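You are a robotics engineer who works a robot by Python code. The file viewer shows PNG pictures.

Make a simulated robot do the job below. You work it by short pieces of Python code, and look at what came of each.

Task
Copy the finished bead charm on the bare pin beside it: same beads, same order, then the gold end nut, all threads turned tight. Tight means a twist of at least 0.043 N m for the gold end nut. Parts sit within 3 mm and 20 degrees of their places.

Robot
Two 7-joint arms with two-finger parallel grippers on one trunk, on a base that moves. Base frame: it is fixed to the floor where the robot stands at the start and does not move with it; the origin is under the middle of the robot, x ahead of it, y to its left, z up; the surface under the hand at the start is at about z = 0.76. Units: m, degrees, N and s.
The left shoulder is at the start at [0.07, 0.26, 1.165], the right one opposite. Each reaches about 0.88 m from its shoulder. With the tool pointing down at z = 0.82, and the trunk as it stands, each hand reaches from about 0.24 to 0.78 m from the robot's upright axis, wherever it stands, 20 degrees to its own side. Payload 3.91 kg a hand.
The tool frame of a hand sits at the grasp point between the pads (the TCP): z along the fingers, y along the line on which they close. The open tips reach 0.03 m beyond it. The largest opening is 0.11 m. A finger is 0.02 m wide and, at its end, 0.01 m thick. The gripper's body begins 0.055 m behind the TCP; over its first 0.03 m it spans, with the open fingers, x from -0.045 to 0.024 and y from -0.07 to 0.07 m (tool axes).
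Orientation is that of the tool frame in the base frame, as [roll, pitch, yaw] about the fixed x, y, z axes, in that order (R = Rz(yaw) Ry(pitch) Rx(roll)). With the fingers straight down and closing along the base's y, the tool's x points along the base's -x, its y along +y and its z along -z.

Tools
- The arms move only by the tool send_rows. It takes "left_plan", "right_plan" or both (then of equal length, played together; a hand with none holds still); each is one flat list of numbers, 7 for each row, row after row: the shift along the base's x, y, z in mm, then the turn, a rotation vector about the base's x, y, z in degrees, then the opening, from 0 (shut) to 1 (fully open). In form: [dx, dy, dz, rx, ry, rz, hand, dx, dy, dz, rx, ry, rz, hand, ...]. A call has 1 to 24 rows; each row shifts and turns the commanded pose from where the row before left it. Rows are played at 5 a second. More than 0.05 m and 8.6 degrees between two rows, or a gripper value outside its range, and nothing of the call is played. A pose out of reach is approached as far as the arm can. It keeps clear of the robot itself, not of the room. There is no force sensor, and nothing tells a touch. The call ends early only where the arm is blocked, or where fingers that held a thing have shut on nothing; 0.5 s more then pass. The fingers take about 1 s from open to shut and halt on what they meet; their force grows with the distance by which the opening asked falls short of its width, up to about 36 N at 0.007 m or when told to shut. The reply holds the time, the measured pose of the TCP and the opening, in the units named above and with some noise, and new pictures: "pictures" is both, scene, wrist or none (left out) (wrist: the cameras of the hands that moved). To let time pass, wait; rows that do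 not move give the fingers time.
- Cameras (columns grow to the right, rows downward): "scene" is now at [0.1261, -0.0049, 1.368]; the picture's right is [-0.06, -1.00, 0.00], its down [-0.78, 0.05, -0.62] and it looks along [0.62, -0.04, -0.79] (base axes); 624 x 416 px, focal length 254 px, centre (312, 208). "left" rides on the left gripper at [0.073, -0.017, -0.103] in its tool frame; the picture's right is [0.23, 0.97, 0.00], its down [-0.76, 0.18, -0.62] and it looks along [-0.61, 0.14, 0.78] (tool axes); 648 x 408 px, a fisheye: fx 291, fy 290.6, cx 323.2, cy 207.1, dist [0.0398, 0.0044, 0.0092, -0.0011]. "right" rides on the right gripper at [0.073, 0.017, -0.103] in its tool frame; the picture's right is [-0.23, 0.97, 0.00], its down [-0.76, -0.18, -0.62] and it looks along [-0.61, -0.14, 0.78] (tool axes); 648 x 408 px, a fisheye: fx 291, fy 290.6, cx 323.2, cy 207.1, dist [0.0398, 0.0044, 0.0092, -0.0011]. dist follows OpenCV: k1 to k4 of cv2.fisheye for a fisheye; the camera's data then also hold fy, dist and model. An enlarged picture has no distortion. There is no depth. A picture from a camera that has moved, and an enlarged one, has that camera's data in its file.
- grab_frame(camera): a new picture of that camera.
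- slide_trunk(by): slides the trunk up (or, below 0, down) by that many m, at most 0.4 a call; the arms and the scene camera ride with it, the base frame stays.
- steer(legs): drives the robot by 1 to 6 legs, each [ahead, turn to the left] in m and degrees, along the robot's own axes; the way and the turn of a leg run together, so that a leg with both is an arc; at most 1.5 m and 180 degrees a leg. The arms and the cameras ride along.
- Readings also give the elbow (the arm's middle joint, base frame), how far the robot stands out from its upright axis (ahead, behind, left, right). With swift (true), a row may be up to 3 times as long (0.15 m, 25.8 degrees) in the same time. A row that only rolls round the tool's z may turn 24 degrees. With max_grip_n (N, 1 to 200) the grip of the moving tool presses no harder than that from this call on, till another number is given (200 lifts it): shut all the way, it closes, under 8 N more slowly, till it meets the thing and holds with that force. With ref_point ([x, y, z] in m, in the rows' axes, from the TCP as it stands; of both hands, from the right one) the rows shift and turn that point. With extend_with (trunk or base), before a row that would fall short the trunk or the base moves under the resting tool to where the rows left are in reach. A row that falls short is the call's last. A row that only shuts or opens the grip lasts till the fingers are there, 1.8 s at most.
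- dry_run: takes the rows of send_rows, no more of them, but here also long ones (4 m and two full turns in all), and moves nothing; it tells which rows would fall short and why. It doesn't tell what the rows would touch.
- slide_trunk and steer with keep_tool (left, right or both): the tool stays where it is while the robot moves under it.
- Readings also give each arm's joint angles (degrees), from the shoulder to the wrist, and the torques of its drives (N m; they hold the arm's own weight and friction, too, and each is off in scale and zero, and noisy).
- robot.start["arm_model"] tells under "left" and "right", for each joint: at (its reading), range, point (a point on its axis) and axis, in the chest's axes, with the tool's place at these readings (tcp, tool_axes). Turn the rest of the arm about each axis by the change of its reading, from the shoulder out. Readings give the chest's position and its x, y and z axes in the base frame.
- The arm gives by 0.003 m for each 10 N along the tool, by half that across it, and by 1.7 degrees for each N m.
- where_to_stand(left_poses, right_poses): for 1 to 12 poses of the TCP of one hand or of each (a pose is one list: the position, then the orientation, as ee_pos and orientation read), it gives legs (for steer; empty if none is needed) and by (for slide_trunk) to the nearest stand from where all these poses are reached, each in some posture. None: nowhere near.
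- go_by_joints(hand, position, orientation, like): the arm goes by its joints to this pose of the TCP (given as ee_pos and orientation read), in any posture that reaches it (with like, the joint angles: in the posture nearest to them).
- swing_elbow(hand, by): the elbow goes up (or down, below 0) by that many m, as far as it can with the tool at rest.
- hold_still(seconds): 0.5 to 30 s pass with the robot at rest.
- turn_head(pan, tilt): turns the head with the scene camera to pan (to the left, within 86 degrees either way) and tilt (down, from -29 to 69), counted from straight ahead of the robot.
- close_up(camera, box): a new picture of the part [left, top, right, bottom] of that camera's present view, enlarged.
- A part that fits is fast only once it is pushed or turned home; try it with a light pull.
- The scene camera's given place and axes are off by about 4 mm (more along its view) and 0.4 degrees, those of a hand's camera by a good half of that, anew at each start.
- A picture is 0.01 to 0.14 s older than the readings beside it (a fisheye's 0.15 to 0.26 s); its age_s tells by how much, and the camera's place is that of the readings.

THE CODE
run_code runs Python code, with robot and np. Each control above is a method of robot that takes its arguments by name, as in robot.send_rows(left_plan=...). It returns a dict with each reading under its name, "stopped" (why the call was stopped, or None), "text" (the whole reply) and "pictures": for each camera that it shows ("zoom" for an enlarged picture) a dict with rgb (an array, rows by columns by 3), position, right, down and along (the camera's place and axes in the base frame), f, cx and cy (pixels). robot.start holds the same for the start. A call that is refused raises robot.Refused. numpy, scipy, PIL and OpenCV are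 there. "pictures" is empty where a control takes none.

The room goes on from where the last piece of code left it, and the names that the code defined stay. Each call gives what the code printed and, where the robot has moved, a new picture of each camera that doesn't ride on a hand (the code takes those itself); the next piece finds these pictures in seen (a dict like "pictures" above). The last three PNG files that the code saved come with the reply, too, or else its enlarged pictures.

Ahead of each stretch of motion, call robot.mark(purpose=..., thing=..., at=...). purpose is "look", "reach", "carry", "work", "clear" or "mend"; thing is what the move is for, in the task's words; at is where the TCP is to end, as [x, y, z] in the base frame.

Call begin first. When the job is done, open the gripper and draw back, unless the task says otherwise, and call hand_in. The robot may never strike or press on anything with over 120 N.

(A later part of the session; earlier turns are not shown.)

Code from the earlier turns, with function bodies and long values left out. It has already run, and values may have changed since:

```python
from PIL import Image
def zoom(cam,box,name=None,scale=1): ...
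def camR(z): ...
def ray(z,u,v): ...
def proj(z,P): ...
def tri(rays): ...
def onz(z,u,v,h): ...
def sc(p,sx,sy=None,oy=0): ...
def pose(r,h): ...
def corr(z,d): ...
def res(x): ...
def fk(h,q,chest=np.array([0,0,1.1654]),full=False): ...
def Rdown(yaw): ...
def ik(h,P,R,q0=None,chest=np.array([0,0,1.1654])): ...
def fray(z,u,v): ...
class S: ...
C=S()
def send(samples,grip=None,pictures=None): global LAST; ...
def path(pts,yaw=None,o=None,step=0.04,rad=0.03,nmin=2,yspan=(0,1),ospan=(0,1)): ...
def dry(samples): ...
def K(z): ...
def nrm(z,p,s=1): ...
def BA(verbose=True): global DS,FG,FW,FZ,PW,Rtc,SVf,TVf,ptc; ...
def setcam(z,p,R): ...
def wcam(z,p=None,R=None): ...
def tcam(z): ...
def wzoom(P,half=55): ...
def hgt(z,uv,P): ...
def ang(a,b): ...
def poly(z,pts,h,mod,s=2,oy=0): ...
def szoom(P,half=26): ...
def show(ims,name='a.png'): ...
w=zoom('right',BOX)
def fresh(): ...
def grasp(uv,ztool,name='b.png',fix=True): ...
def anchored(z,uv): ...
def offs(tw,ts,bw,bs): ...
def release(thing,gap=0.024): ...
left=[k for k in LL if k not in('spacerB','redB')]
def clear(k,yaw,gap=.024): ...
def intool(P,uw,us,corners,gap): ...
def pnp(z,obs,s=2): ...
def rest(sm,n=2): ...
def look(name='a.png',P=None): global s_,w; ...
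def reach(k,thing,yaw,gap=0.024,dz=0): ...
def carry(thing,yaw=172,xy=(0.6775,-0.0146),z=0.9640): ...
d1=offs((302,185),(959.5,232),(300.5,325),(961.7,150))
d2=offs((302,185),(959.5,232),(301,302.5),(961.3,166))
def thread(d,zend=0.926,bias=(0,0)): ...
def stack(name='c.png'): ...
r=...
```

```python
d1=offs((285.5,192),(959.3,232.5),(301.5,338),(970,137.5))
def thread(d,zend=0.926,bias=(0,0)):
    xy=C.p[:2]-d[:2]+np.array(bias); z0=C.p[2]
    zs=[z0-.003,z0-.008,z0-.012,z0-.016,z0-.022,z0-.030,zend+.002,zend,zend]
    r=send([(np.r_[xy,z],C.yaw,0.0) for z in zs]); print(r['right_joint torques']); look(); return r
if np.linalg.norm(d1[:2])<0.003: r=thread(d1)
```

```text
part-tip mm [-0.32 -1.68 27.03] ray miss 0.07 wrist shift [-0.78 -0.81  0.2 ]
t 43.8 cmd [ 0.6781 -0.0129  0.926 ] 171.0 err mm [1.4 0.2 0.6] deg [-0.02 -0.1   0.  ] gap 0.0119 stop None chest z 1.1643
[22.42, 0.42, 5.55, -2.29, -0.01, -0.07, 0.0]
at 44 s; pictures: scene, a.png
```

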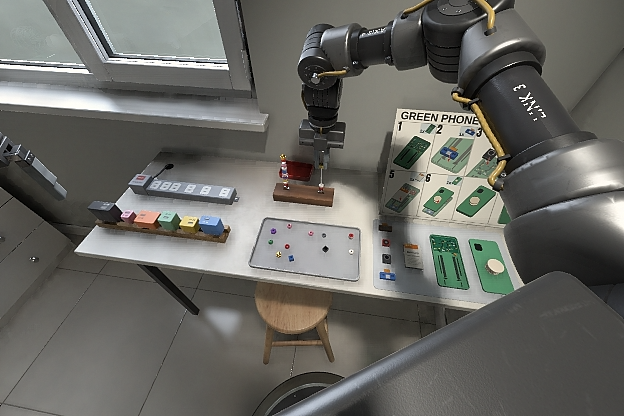

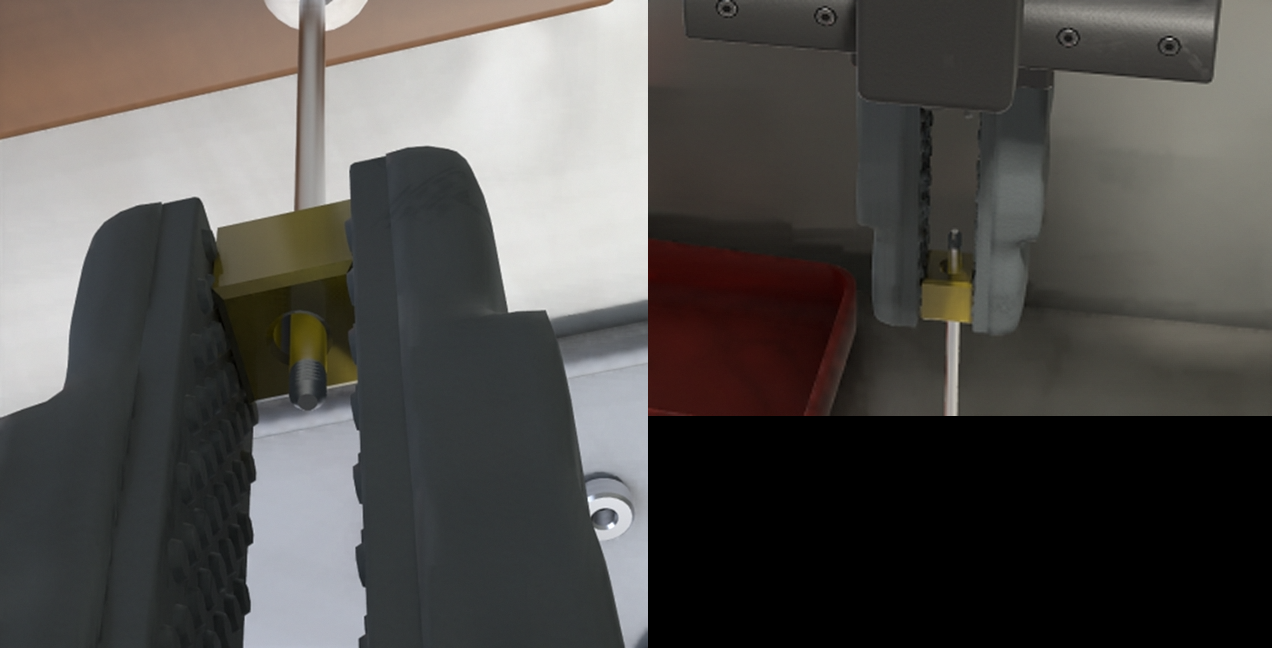

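```python
xy=np.array([0.6776,-0.0143])
r=send([(np.r_[xy,z],171,0.0) for z in (.921,.912,.901,.892,.888,.888)]); look()
```

```text
t 45.2 cmd [ 0.6776 -0.0143  0.888 ] 171 err mm [ 0.1  1.1 -1.2] deg [-0.02 -0.1   0.  ] gap 0.0119 stop None chest z 1.1643
at 45 s; pictures: scene, a.png
```

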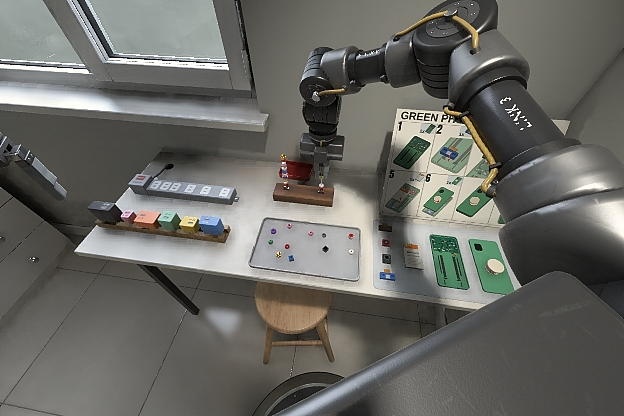

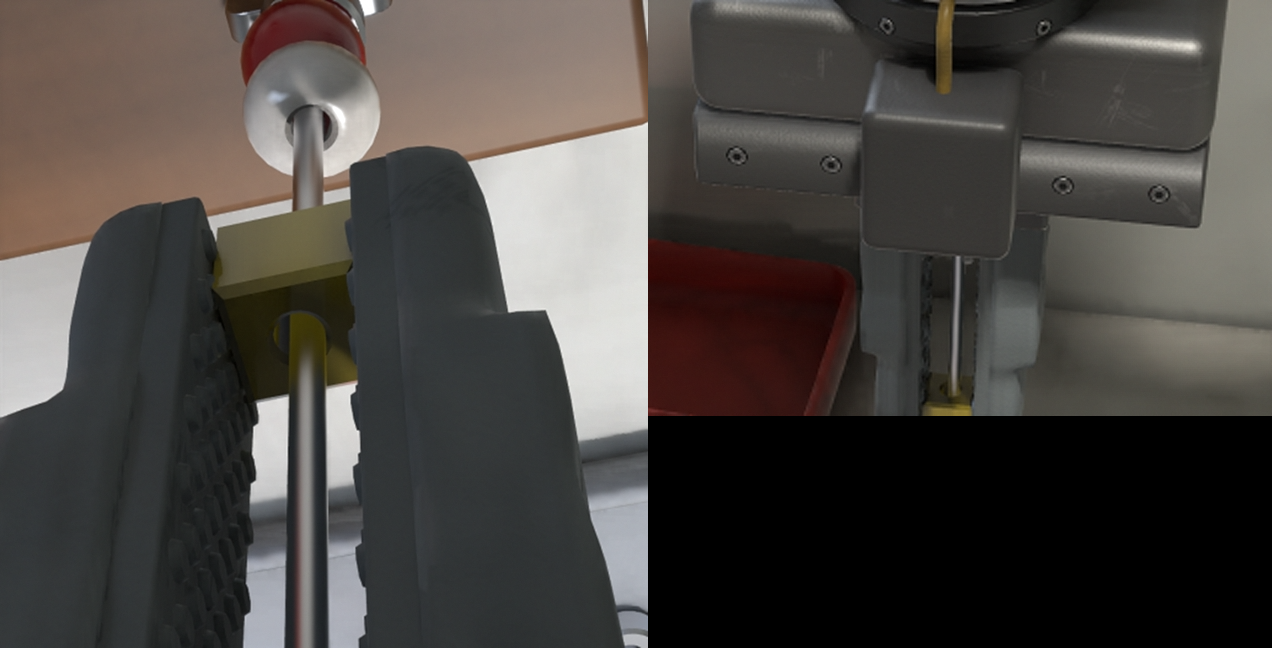

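```python
r=release('yellow cube bead',gap=0.026); left.remove('yellow'); stack()
OFF=np.array([-0.0002,0.0,-0.0005])
r=reach('purple','purple hexagon bead',194.4,gap=0.026)
look(P=PW['purple'])
print(proj(tcam(w),[0,0,0.0294-0.0075]))
```

```text
t 45.7 cmd [ 0.6776 -0.0143  0.888 ] 171 err mm [-0.5  2.2 -1.3] deg [-0.02 -0.1   0.  ] gap 0.0259 stop None chest z 1.1643
t 48.8 cmd [0.5503 0.1261 0.7958] 194.4 err mm [-0.1  2.7  0.5] deg [-0.05 -0.22 -0.1 ] gap 0.0259 stop None chest z 1.1643
[299.6976 310.0625]
at 49 s; pictures: scene, c.png, a.png
```

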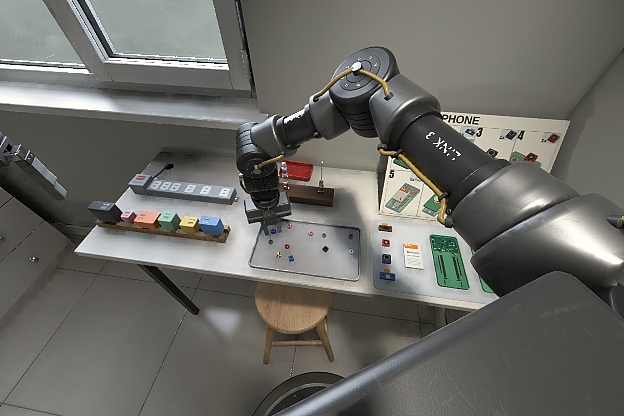

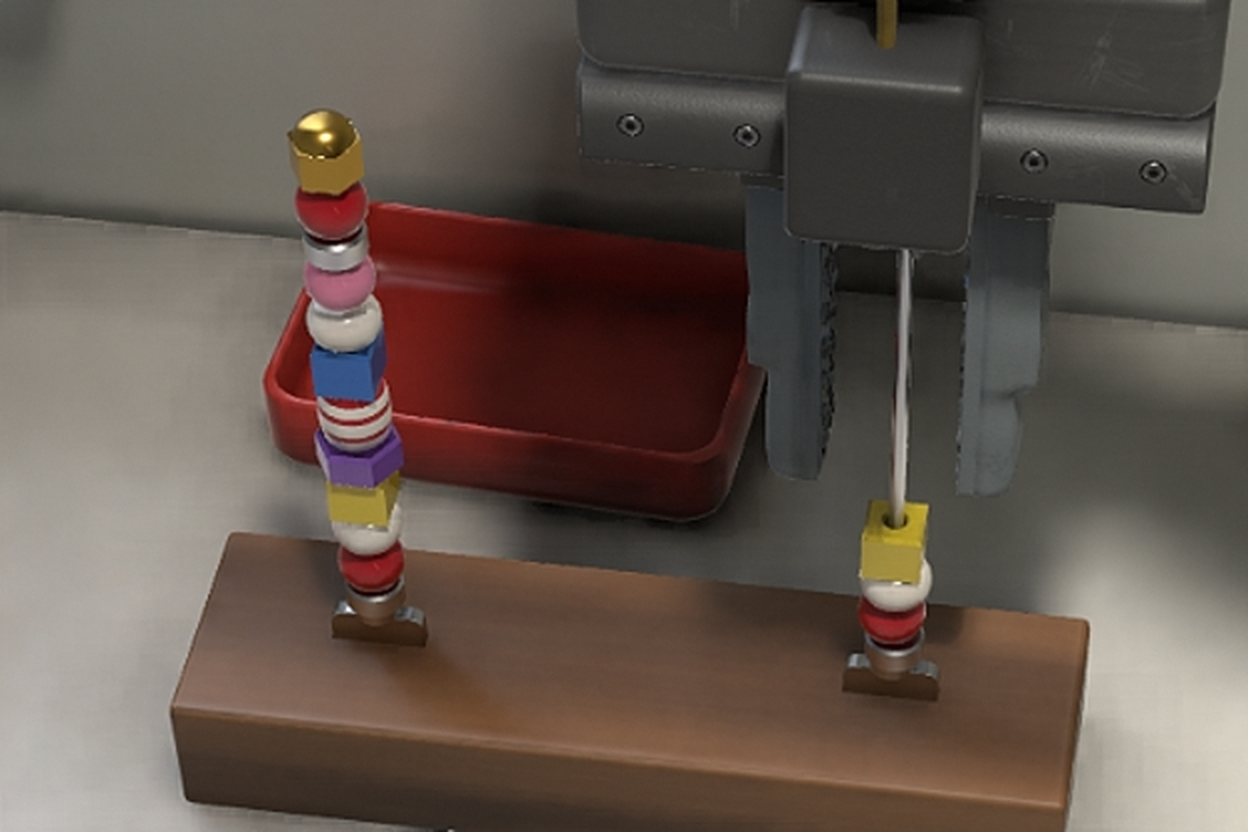

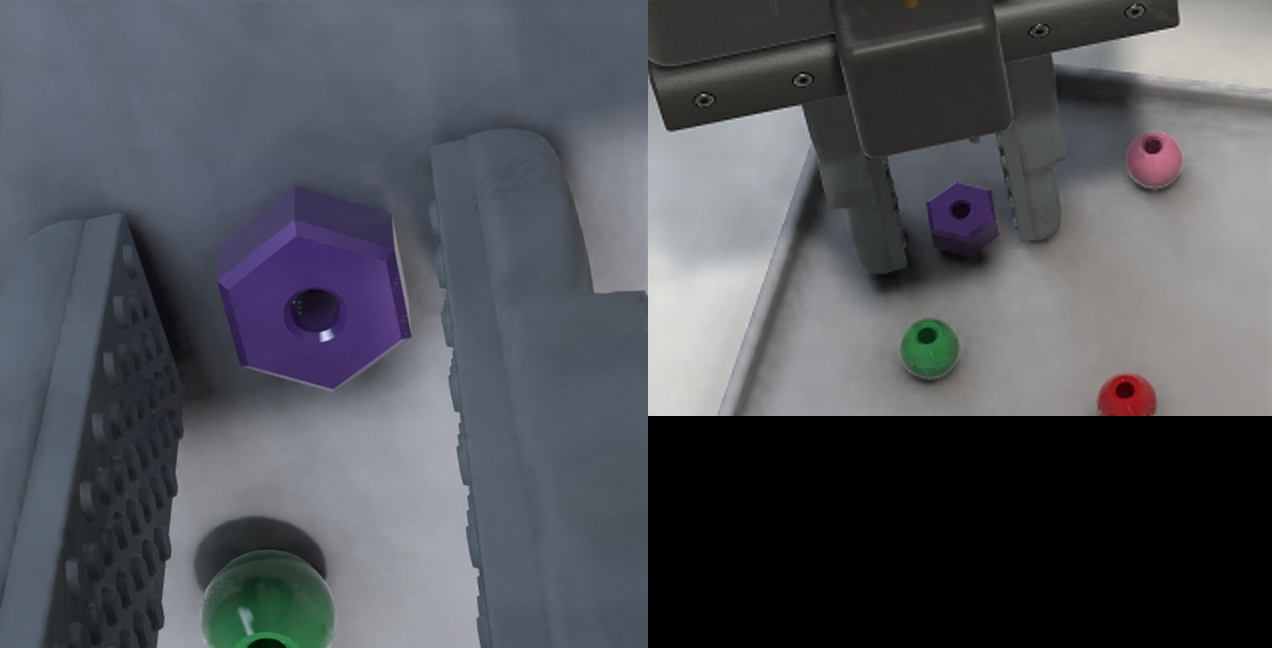

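```python
def grasp(uv,ztool,name='b.png',fix=True):
    q=onz(tcam(w),*uv,ztool); print('part in tool mm',q*1000)
    sm=[]
    if fix and abs(q[1])>0.0006: sm=[(C.p+Rdown(C.yaw)@np.array([q[0]*.5,q[1]*.8,0]),C.yaw,C.o)]
    p=sm[0][0] if sm else C.p
    r=send(sm+[(p,C.yaw,0.0)])
    look(name,P=C.p-[0,0,.022]); return r
def carry(thing,yaw=172,xy=(0.6778,-0.0146),z=0.9640,rise=0.06):
    robot.mark(purpose='carry',thing=thing,at=[0.678,-0.014,0.926])
    H=np.r_[xy,z]; d=H[:2]-C.p[:2]; d/=np.linalg.norm(d)
    sm=path([C.p+[0,0,rise],np.r_[H[:2]-d*.055,z+.012],H+[0,0,.016],H+[0,0,.005]],yaw=yaw,rad=0.04,yspan=(.1,.9))
    return send(rest(sm+[(H,yaw,0.0)]))
r=grasp((315.5,310),0.0219)
if 0.014<r['right_finger_gap']<0.017:
    r=carry('purple hexagon bead',yaw=199,rise=0.08); look()
```

```text
part in tool mm [-0.31    1.3412 21.9   ]
t 50.1 cmd [0.5505 0.1251 0.7958] 194.4 err mm [0.7 1.5 0. ] deg [-0.07 -0.12 -0.1 ] gap 0.0154 stop None chest z 1.1643
t 52.8 cmd [ 0.6778 -0.0146  0.964 ] 199 err mm [ 0.1  1.2 -0.1] deg [ 0.06  0.13 -0.1 ] gap 0.0154 stop None chest z 1.165
at 53 s; pictures: scene, b.png, a.png
```

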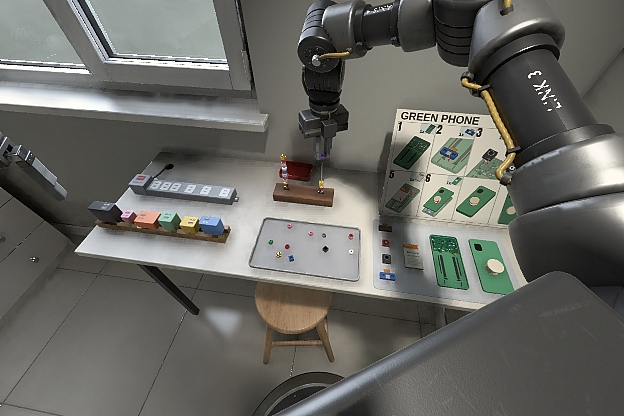

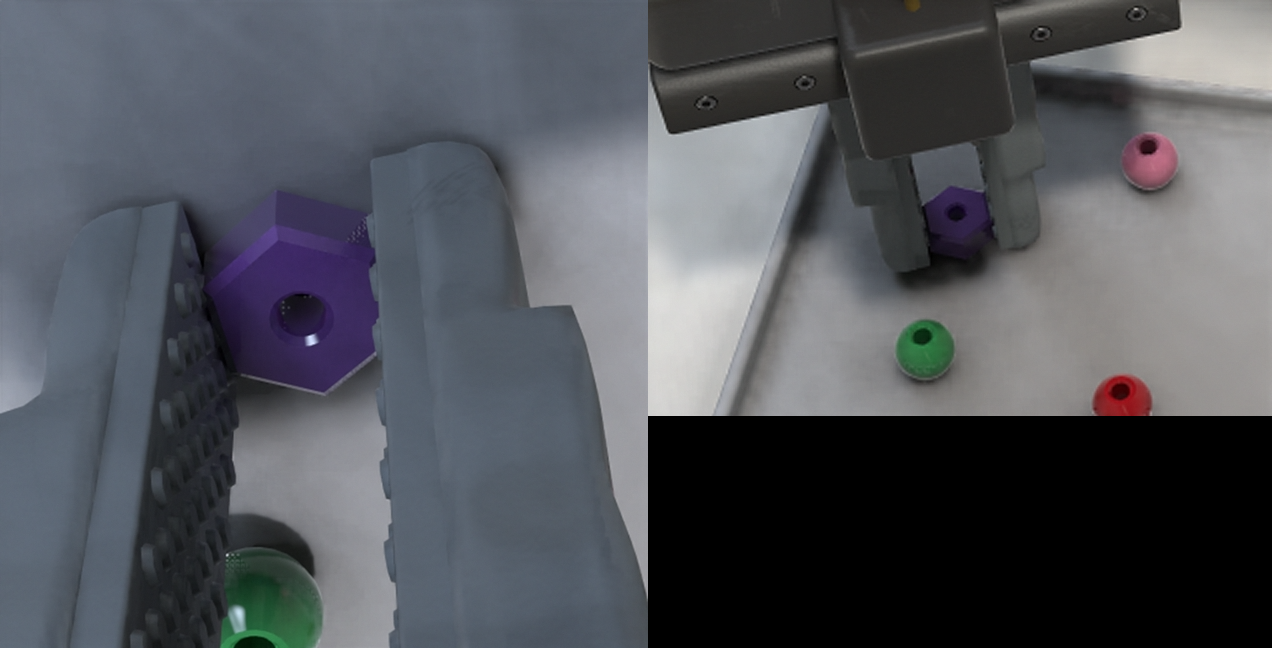

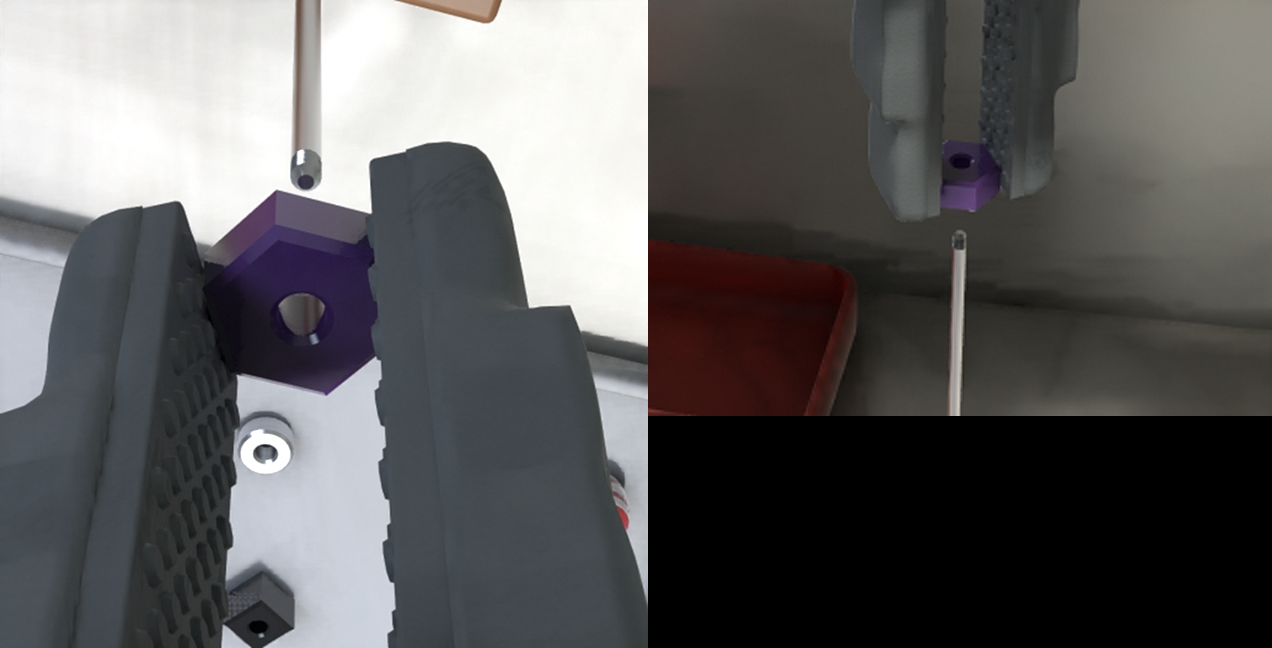

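```python
d1=offs((306,181),(959.5,232.7),(301.5,319),(962,160.5))
def thread(d,zend=0.926):
    xy=C.p[:2]-d[:2]*0.7; z0=C.p[2]; xe=np.array([(xy[0]+C.p[0])/2,(xy[1]-0.0148*2)/3])
    zs=[z0-.003,z0-.008,z0-.012,z0-.016,z0-.022]; n=max(1,int(np.ceil((zs[-1]-zend-.002)/.010))); zs+=list(np.linspace(zs[-1],zend+.002,n+1)[1:])+[zend,zend]
    r=send([(np.r_[xy+(xe-xy)*np.clip((z0-.02-z)/.03,0,1),z],C.yaw,0.0) for z in zs]); print(r['right_joint torques']); look(); return r
if np.linalg.norm(d1[:2])<0.003: r=thread(d1,0.900)
```

```text
part-tip mm [-2.05  0.16 22.17] ray miss 0.02 wrist shift [-1.22  1.27  0.56]
t 55.4 cmd [ 0.6785 -0.0148  0.9   ] 199 err mm [-0.2  1.3 -0.1] deg [ 0.09  0.03 -0.1 ] gap 0.0154 stop None chest z 1.1653
[22.42, 0.84, 5.61, -2.25, -0.02, 0.1, -0.04]
at 55 s; pictures: scene, a.png
```

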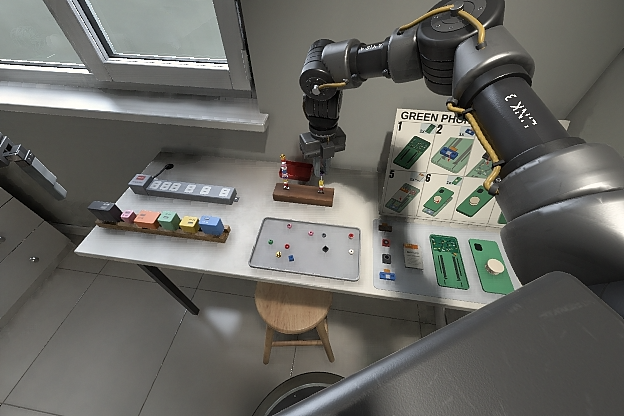

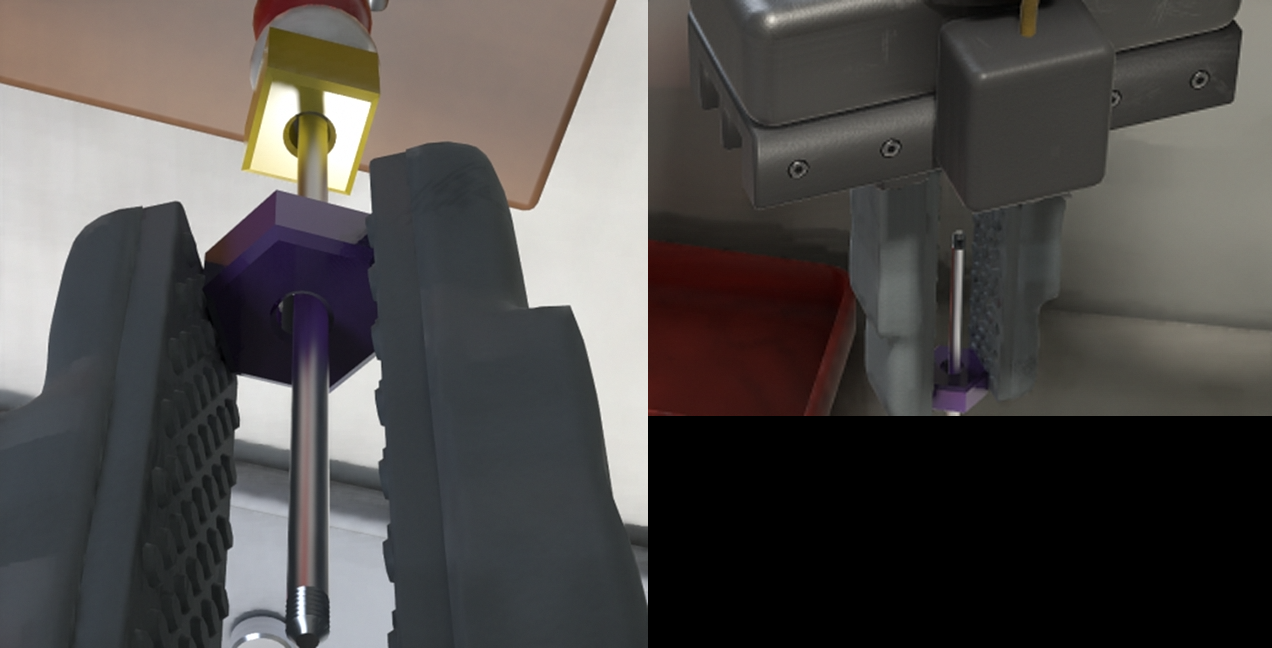

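```python
r=release('purple hexagon bead',gap=0.024); left.remove('purple'); stack()
OFF=np.array([-0.0002,0.0012,-0.0005])
r=reach('stripe','striped bead',172,gap=0.024)
look(P=PW['stripe'])
print(proj(tcam(w),[0,0,0.0294-0.0134]))
```

```text
t 56.0 cmd [ 0.6785 -0.0148  0.9   ] 199 err mm [-0.7  0.5  0.2] deg [ 0.06  0.13 -0.1 ] gap 0.0241 stop None chest z 1.1653
t 58.9 cmd [ 0.5276 -0.0948  0.7958] 172 err mm [-0.4  4.  -0.2] deg [-0.17  0.23  0.1 ] gap 0.0241 stop None chest z 1.1635
[299.3774 346.9897]
at 59 s; pictures: scene, c.png, a.png
```

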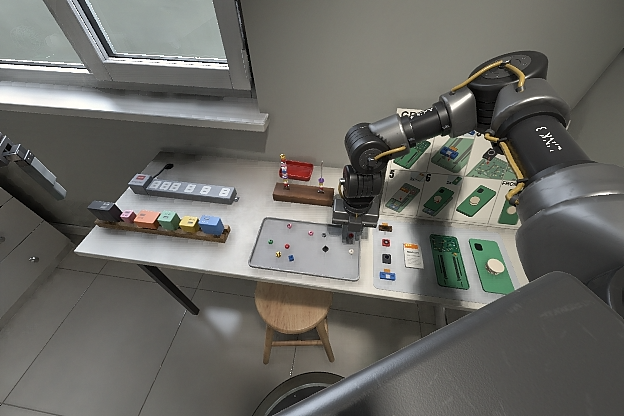

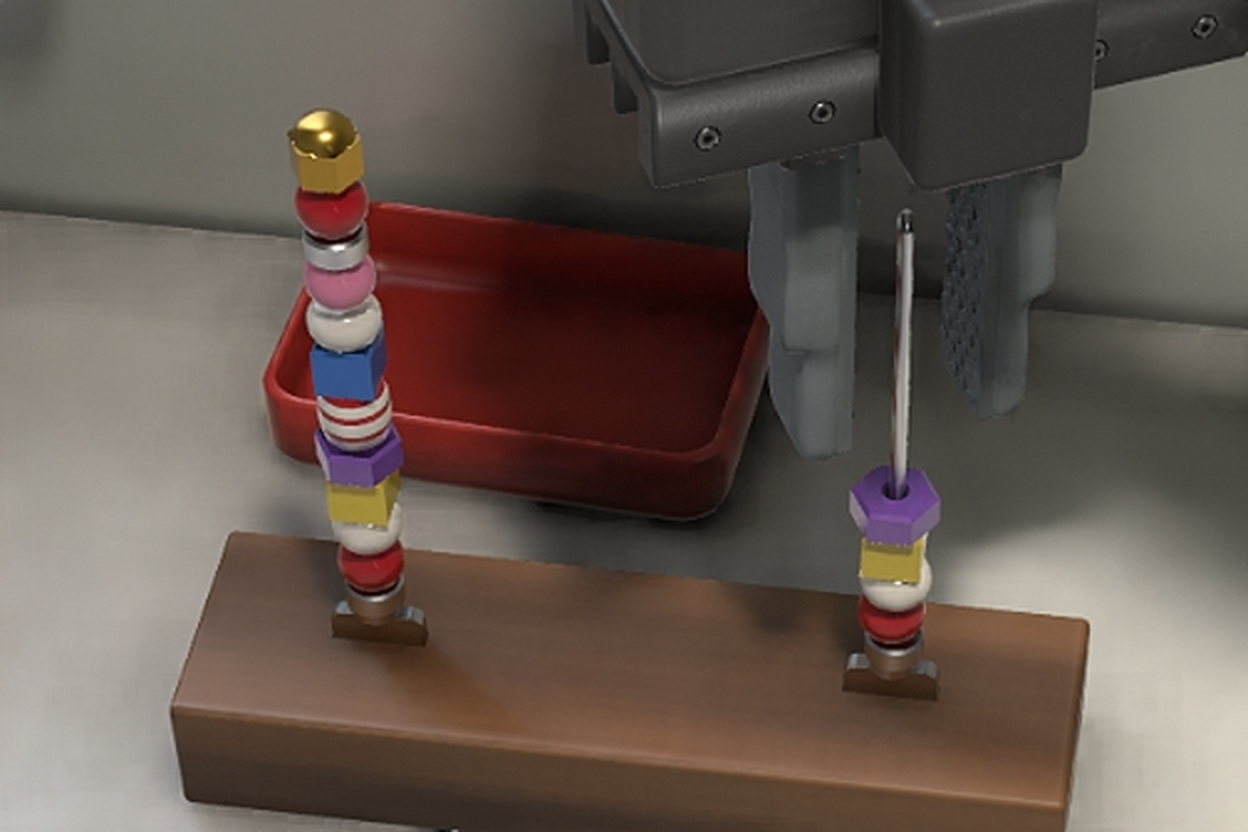

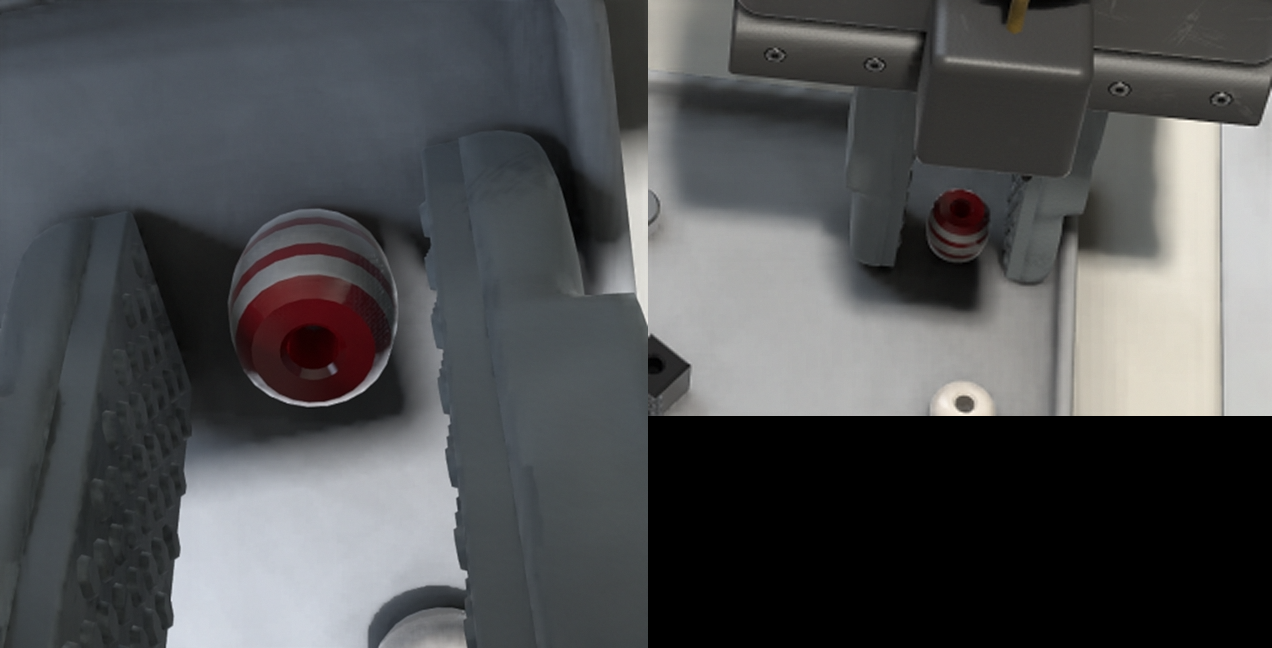

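```python
r=grasp((312.5,347),0.016)
if 0.012<r['right_finger_gap']<0.016:
    r=carry('striped bead',yaw=172,xy=(0.6786,-0.0150)); look()
```

```text
part in tool mm [-0.2552  1.0766 16.    ]
t 60.2 cmd [ 0.5273 -0.0957  0.7958] 172 err mm [-0.2  2.  -1.3] deg [-0.17  0.23  0.1 ] gap 0.0145 stop None chest z 1.1636
t 62.7 cmd [ 0.6786 -0.015   0.964 ] 172 err mm [ 0.2  1.1 -0.7] deg [-0.07  0.21  0.2 ] gap 0.0145 stop None chest z 1.1647
at 63 s; pictures: scene, b.png, a.png
```

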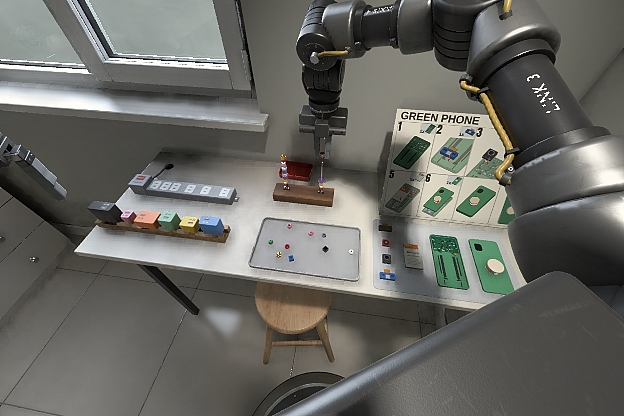

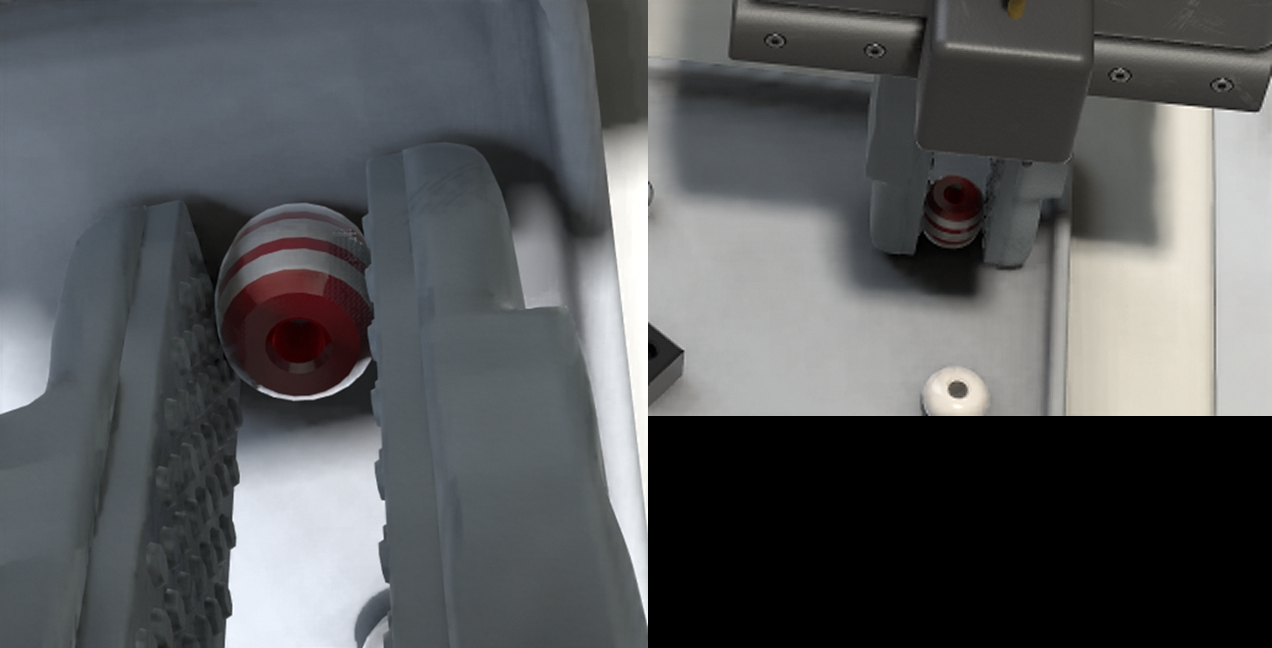

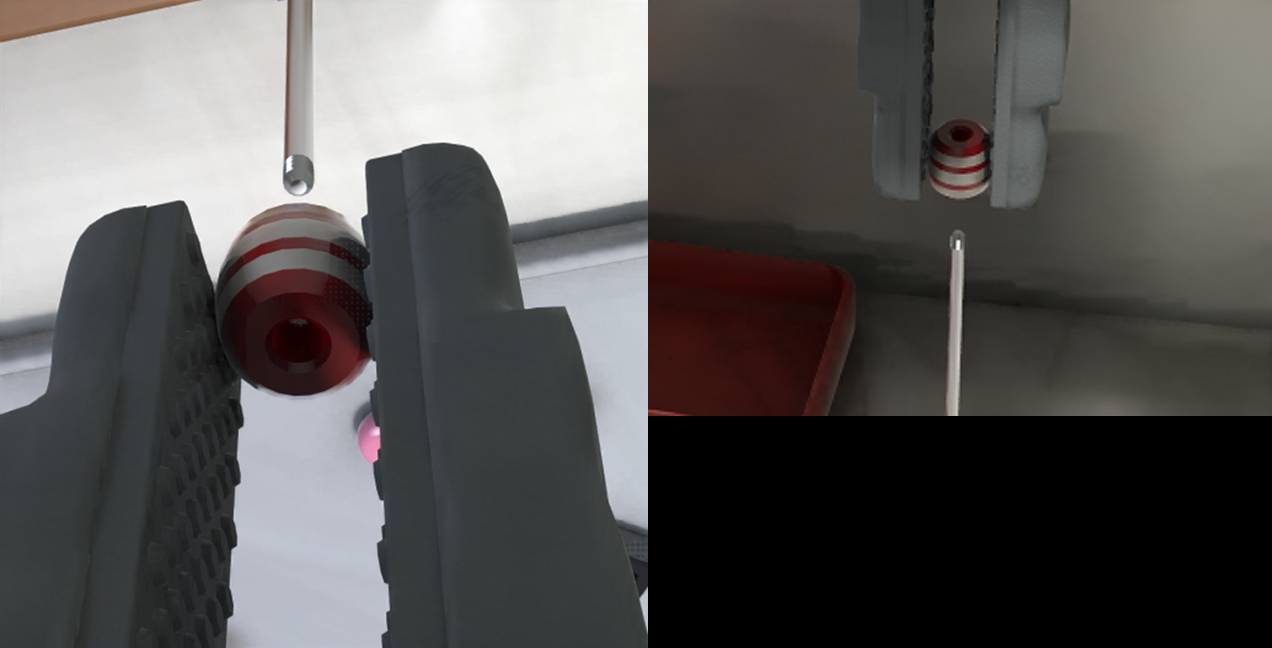

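```python
d1=offs((298.5,187),(958,232.7),(298.5,345),(961.3,133.3))
if np.linalg.norm(d1[:2])<0.003: r=thread(d1,0.922)
```

```text
part-tip mm [-0.26 -0.05 28.22] ray miss 0.13 wrist shift [-1.31  0.86  0.8 ]
t 64.6 cmd [ 0.6787 -0.0149  0.922 ] 172 err mm [-0.5  3.6 -0.4] deg [-0.09  0.11  0.2 ] gap 0.0145 stop None chest z 1.1647
[22.67, 1.86, 6.05, -2.77, -0.11, 0.09, -0.12]
at 65 s; pictures: scene, a.png
```

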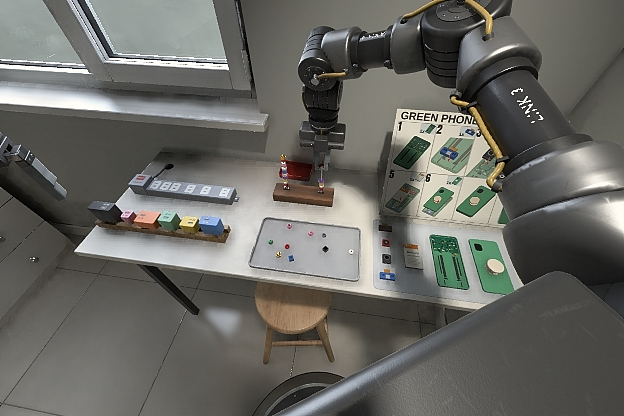

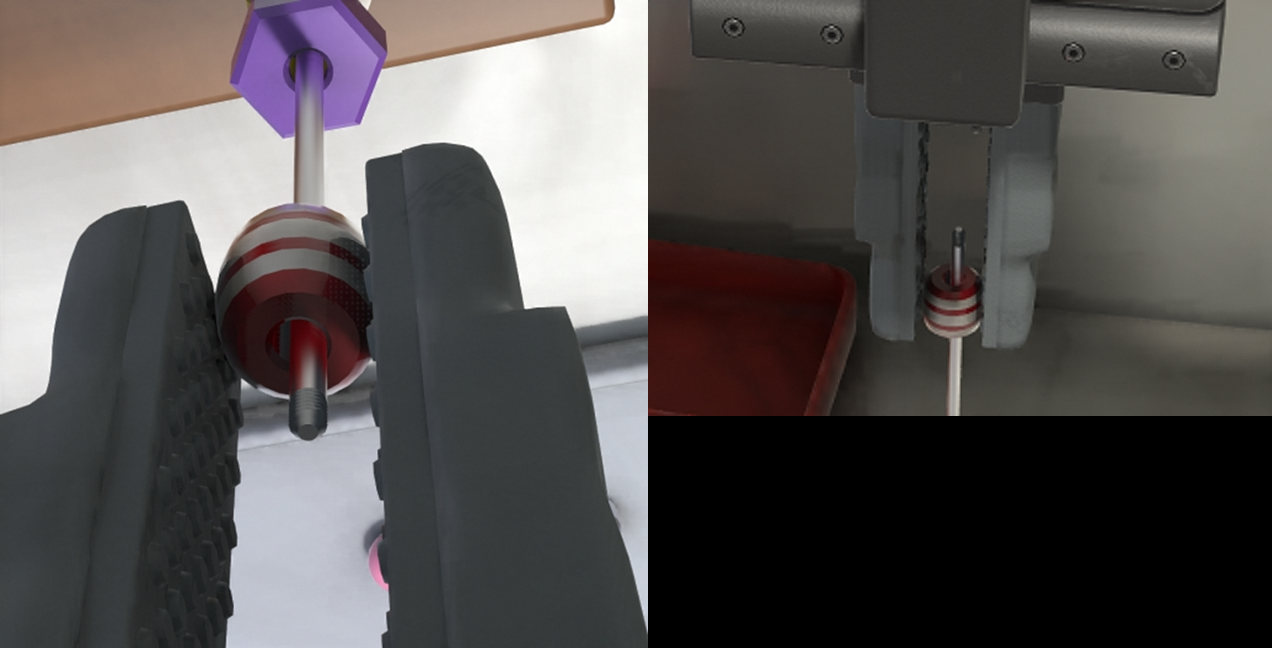

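```python
print('purple yaw',poly(wcam(w),[(230,83),(284,139),(361,124),(387,55)],.8495,60,1))
r=release('striped bead',gap=0.021); left.remove('stripe'); stack()
OFF=np.array([-0.0003,0.0005,-0.0005])
r=reach('blue','blue cube bead',190.4,gap=0.021)
look(P=PW['blue'])
print(proj(tcam(w),[0,0,0.018]))
```

```text
purple yaw ([np.float64(9.0), np.float64(9.0), np.float64(8.6)], [np.float64(20.1), np.float64(20.6), np.float64(20.4)], array([ 0.6729, -0.0177,  0.8495]))
t 65.2 cmd [ 0.6787 -0.0149  0.922 ] 172 err mm [-0.4  3.7 -0.6] deg [-0.09  0.11  0.2 ] gap 0.0207 stop None chest z 1.1647
t 68.5 cmd [0.4612 0.0709 0.7958] 190.4 err mm [ 0.2  1.9 -0.4] deg [-0.1  -0.02 -0.3 ] gap 0.0207 stop None chest z 1.1645
[299.4883 334.201 ]
at 69 s; pictures: scene, c.png, a.png
```

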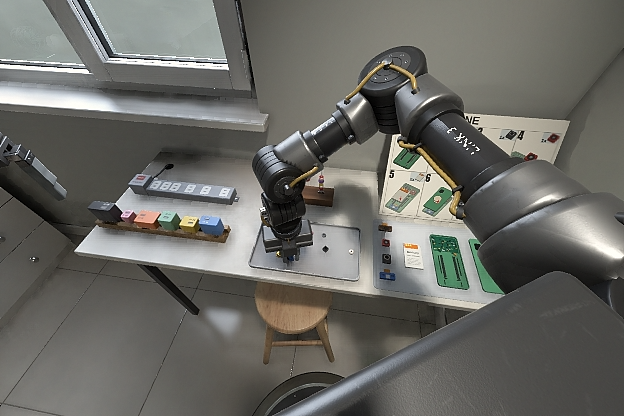

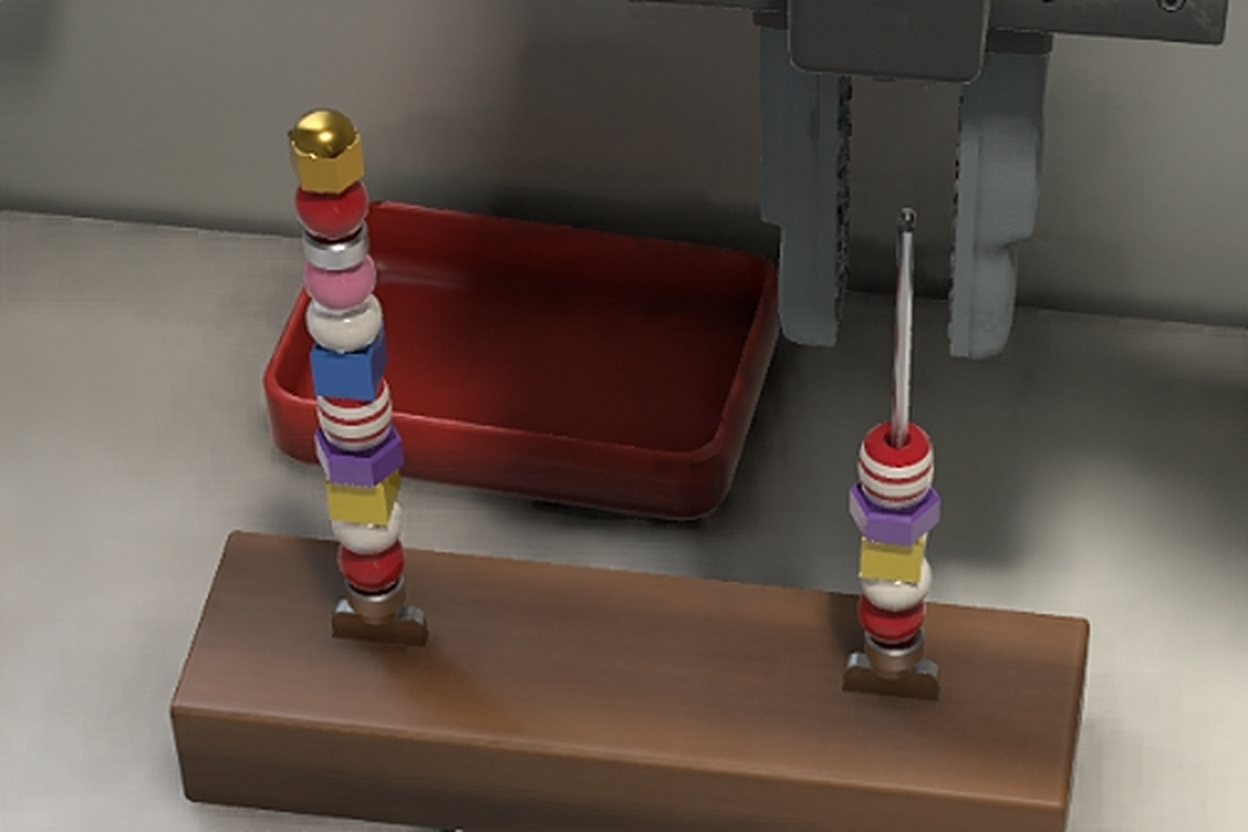

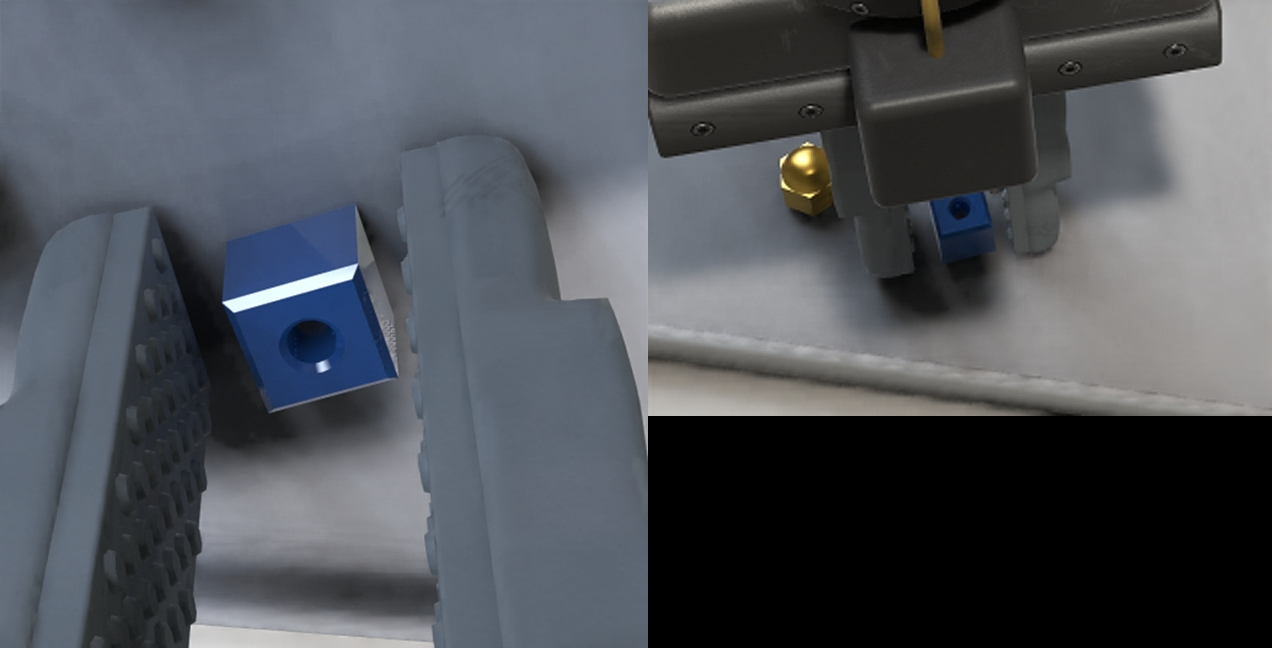

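```python
r=grasp((312,341.5),0.018)
if 0.011<r['right_finger_gap']<0.013:
    r=carry('blue cube bead',yaw=171,xy=(0.6786,-0.0155)); look()
```

```text
part in tool mm [-0.9607  0.8699 18.    ]
t 69.8 cmd [0.4608 0.0701 0.7958] 190.4 err mm [0.7 3.  0.6] deg [-0.12  0.08 -0.3 ] gap 0.0118 stop None chest z 1.1645
t 72.5 cmd [ 0.6786 -0.0155  0.964 ] 171 err mm [ 0.9  2.5 -1.2] deg [0.11 0.08 0.1 ] gap 0.0118 stop None chest z 1.1635
at 73 s; pictures: scene, b.png, a.png
```

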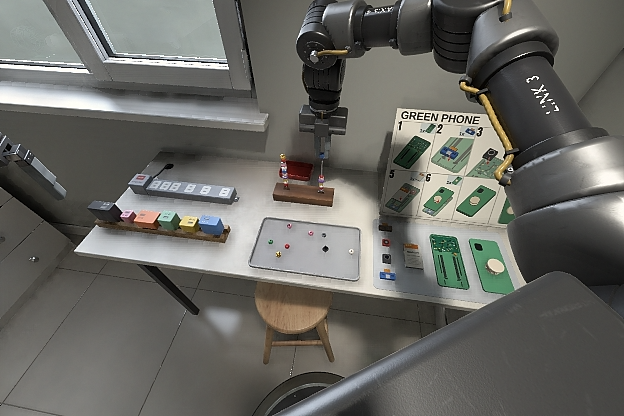

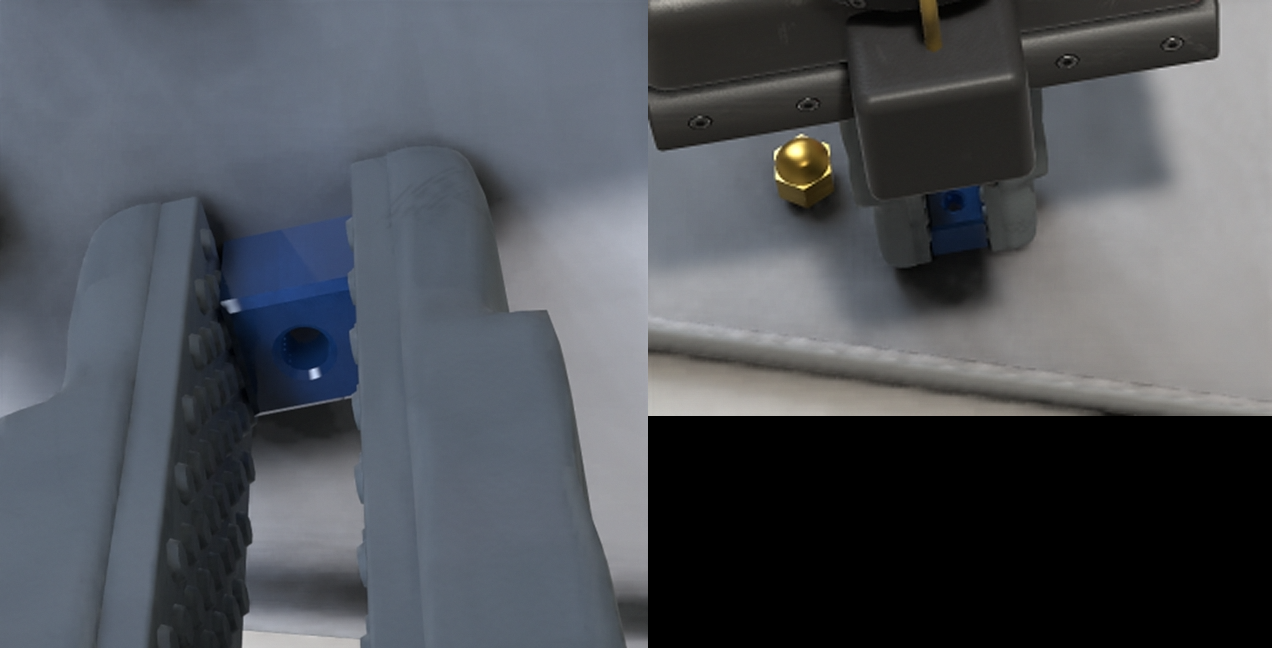

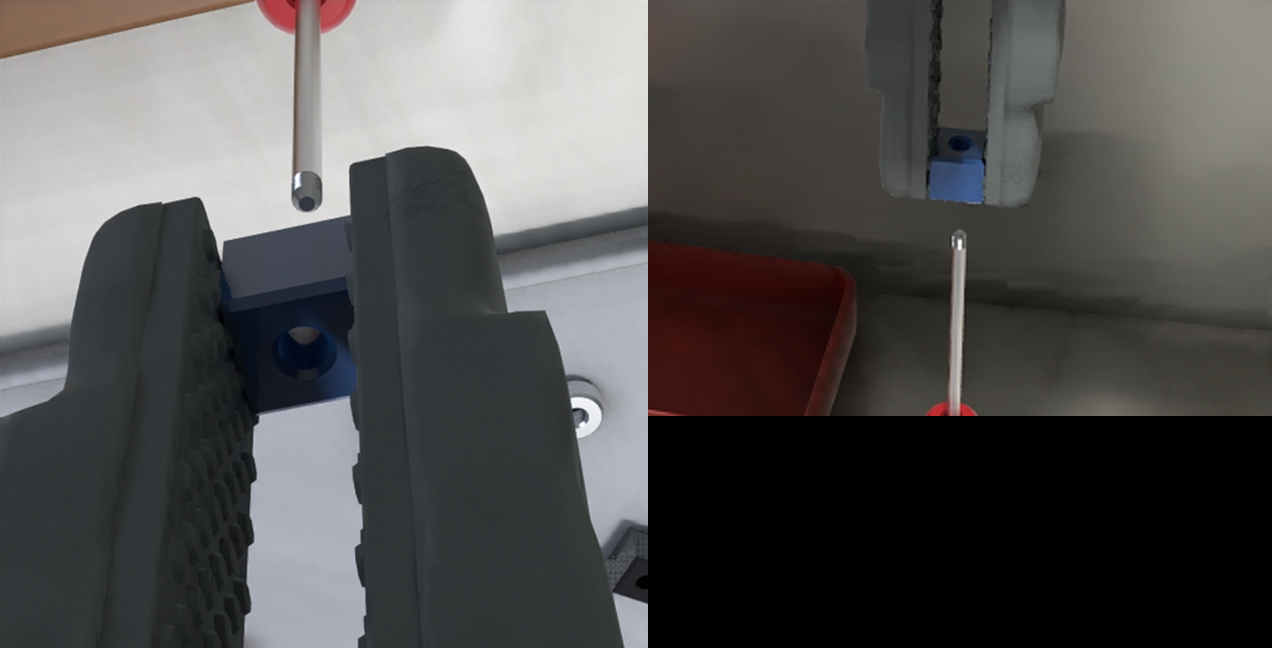

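```python
d1=offs((307,203.5),(959.5,232),(304.5,353),(960.5,143.5))
def thread(d,zend=0.926,dy=-0.0003):
    xy=C.p[:2]-d[:2]*0.8; z0=C.p[2]; xe=xy+[0,dy]
    zs=[z0-.003,z0-.008,z0-.012,z0-.016,z0-.022]; zs=[z for z in zs if z>zend+.003]; n=max(1,int(np.ceil((zs[-1]-zend-.002)/.010))); zs+=list(np.linspace(zs[-1],zend+.002,n+1)[1:])+[zend,zend]
    r=send([(np.r_[xy+(xe-xy)*np.clip((z0-.01-z)/.03,0,1),z],C.yaw,0.0) for z in zs]); print(r['right_joint torques']); look(); return r
if np.linalg.norm(d1[:2])<0.003: r=thread(d1,0.915)
```

```text
part-tip mm [-0.73  0.51 25.57] ray miss 0.02 wrist shift [0.35 1.58 0.15]
t 74.6 cmd [ 0.6792 -0.0162  0.915 ] 171 err mm [-1.3  0.1 -0.8] deg [0.13 0.18 0.1 ] gap 0.0118 stop None chest z 1.1637
[21.44, 0.78, 6.24, -1.72, -0.22, 0.03, 0.01]
at 75 s; pictures: scene, a.png
```

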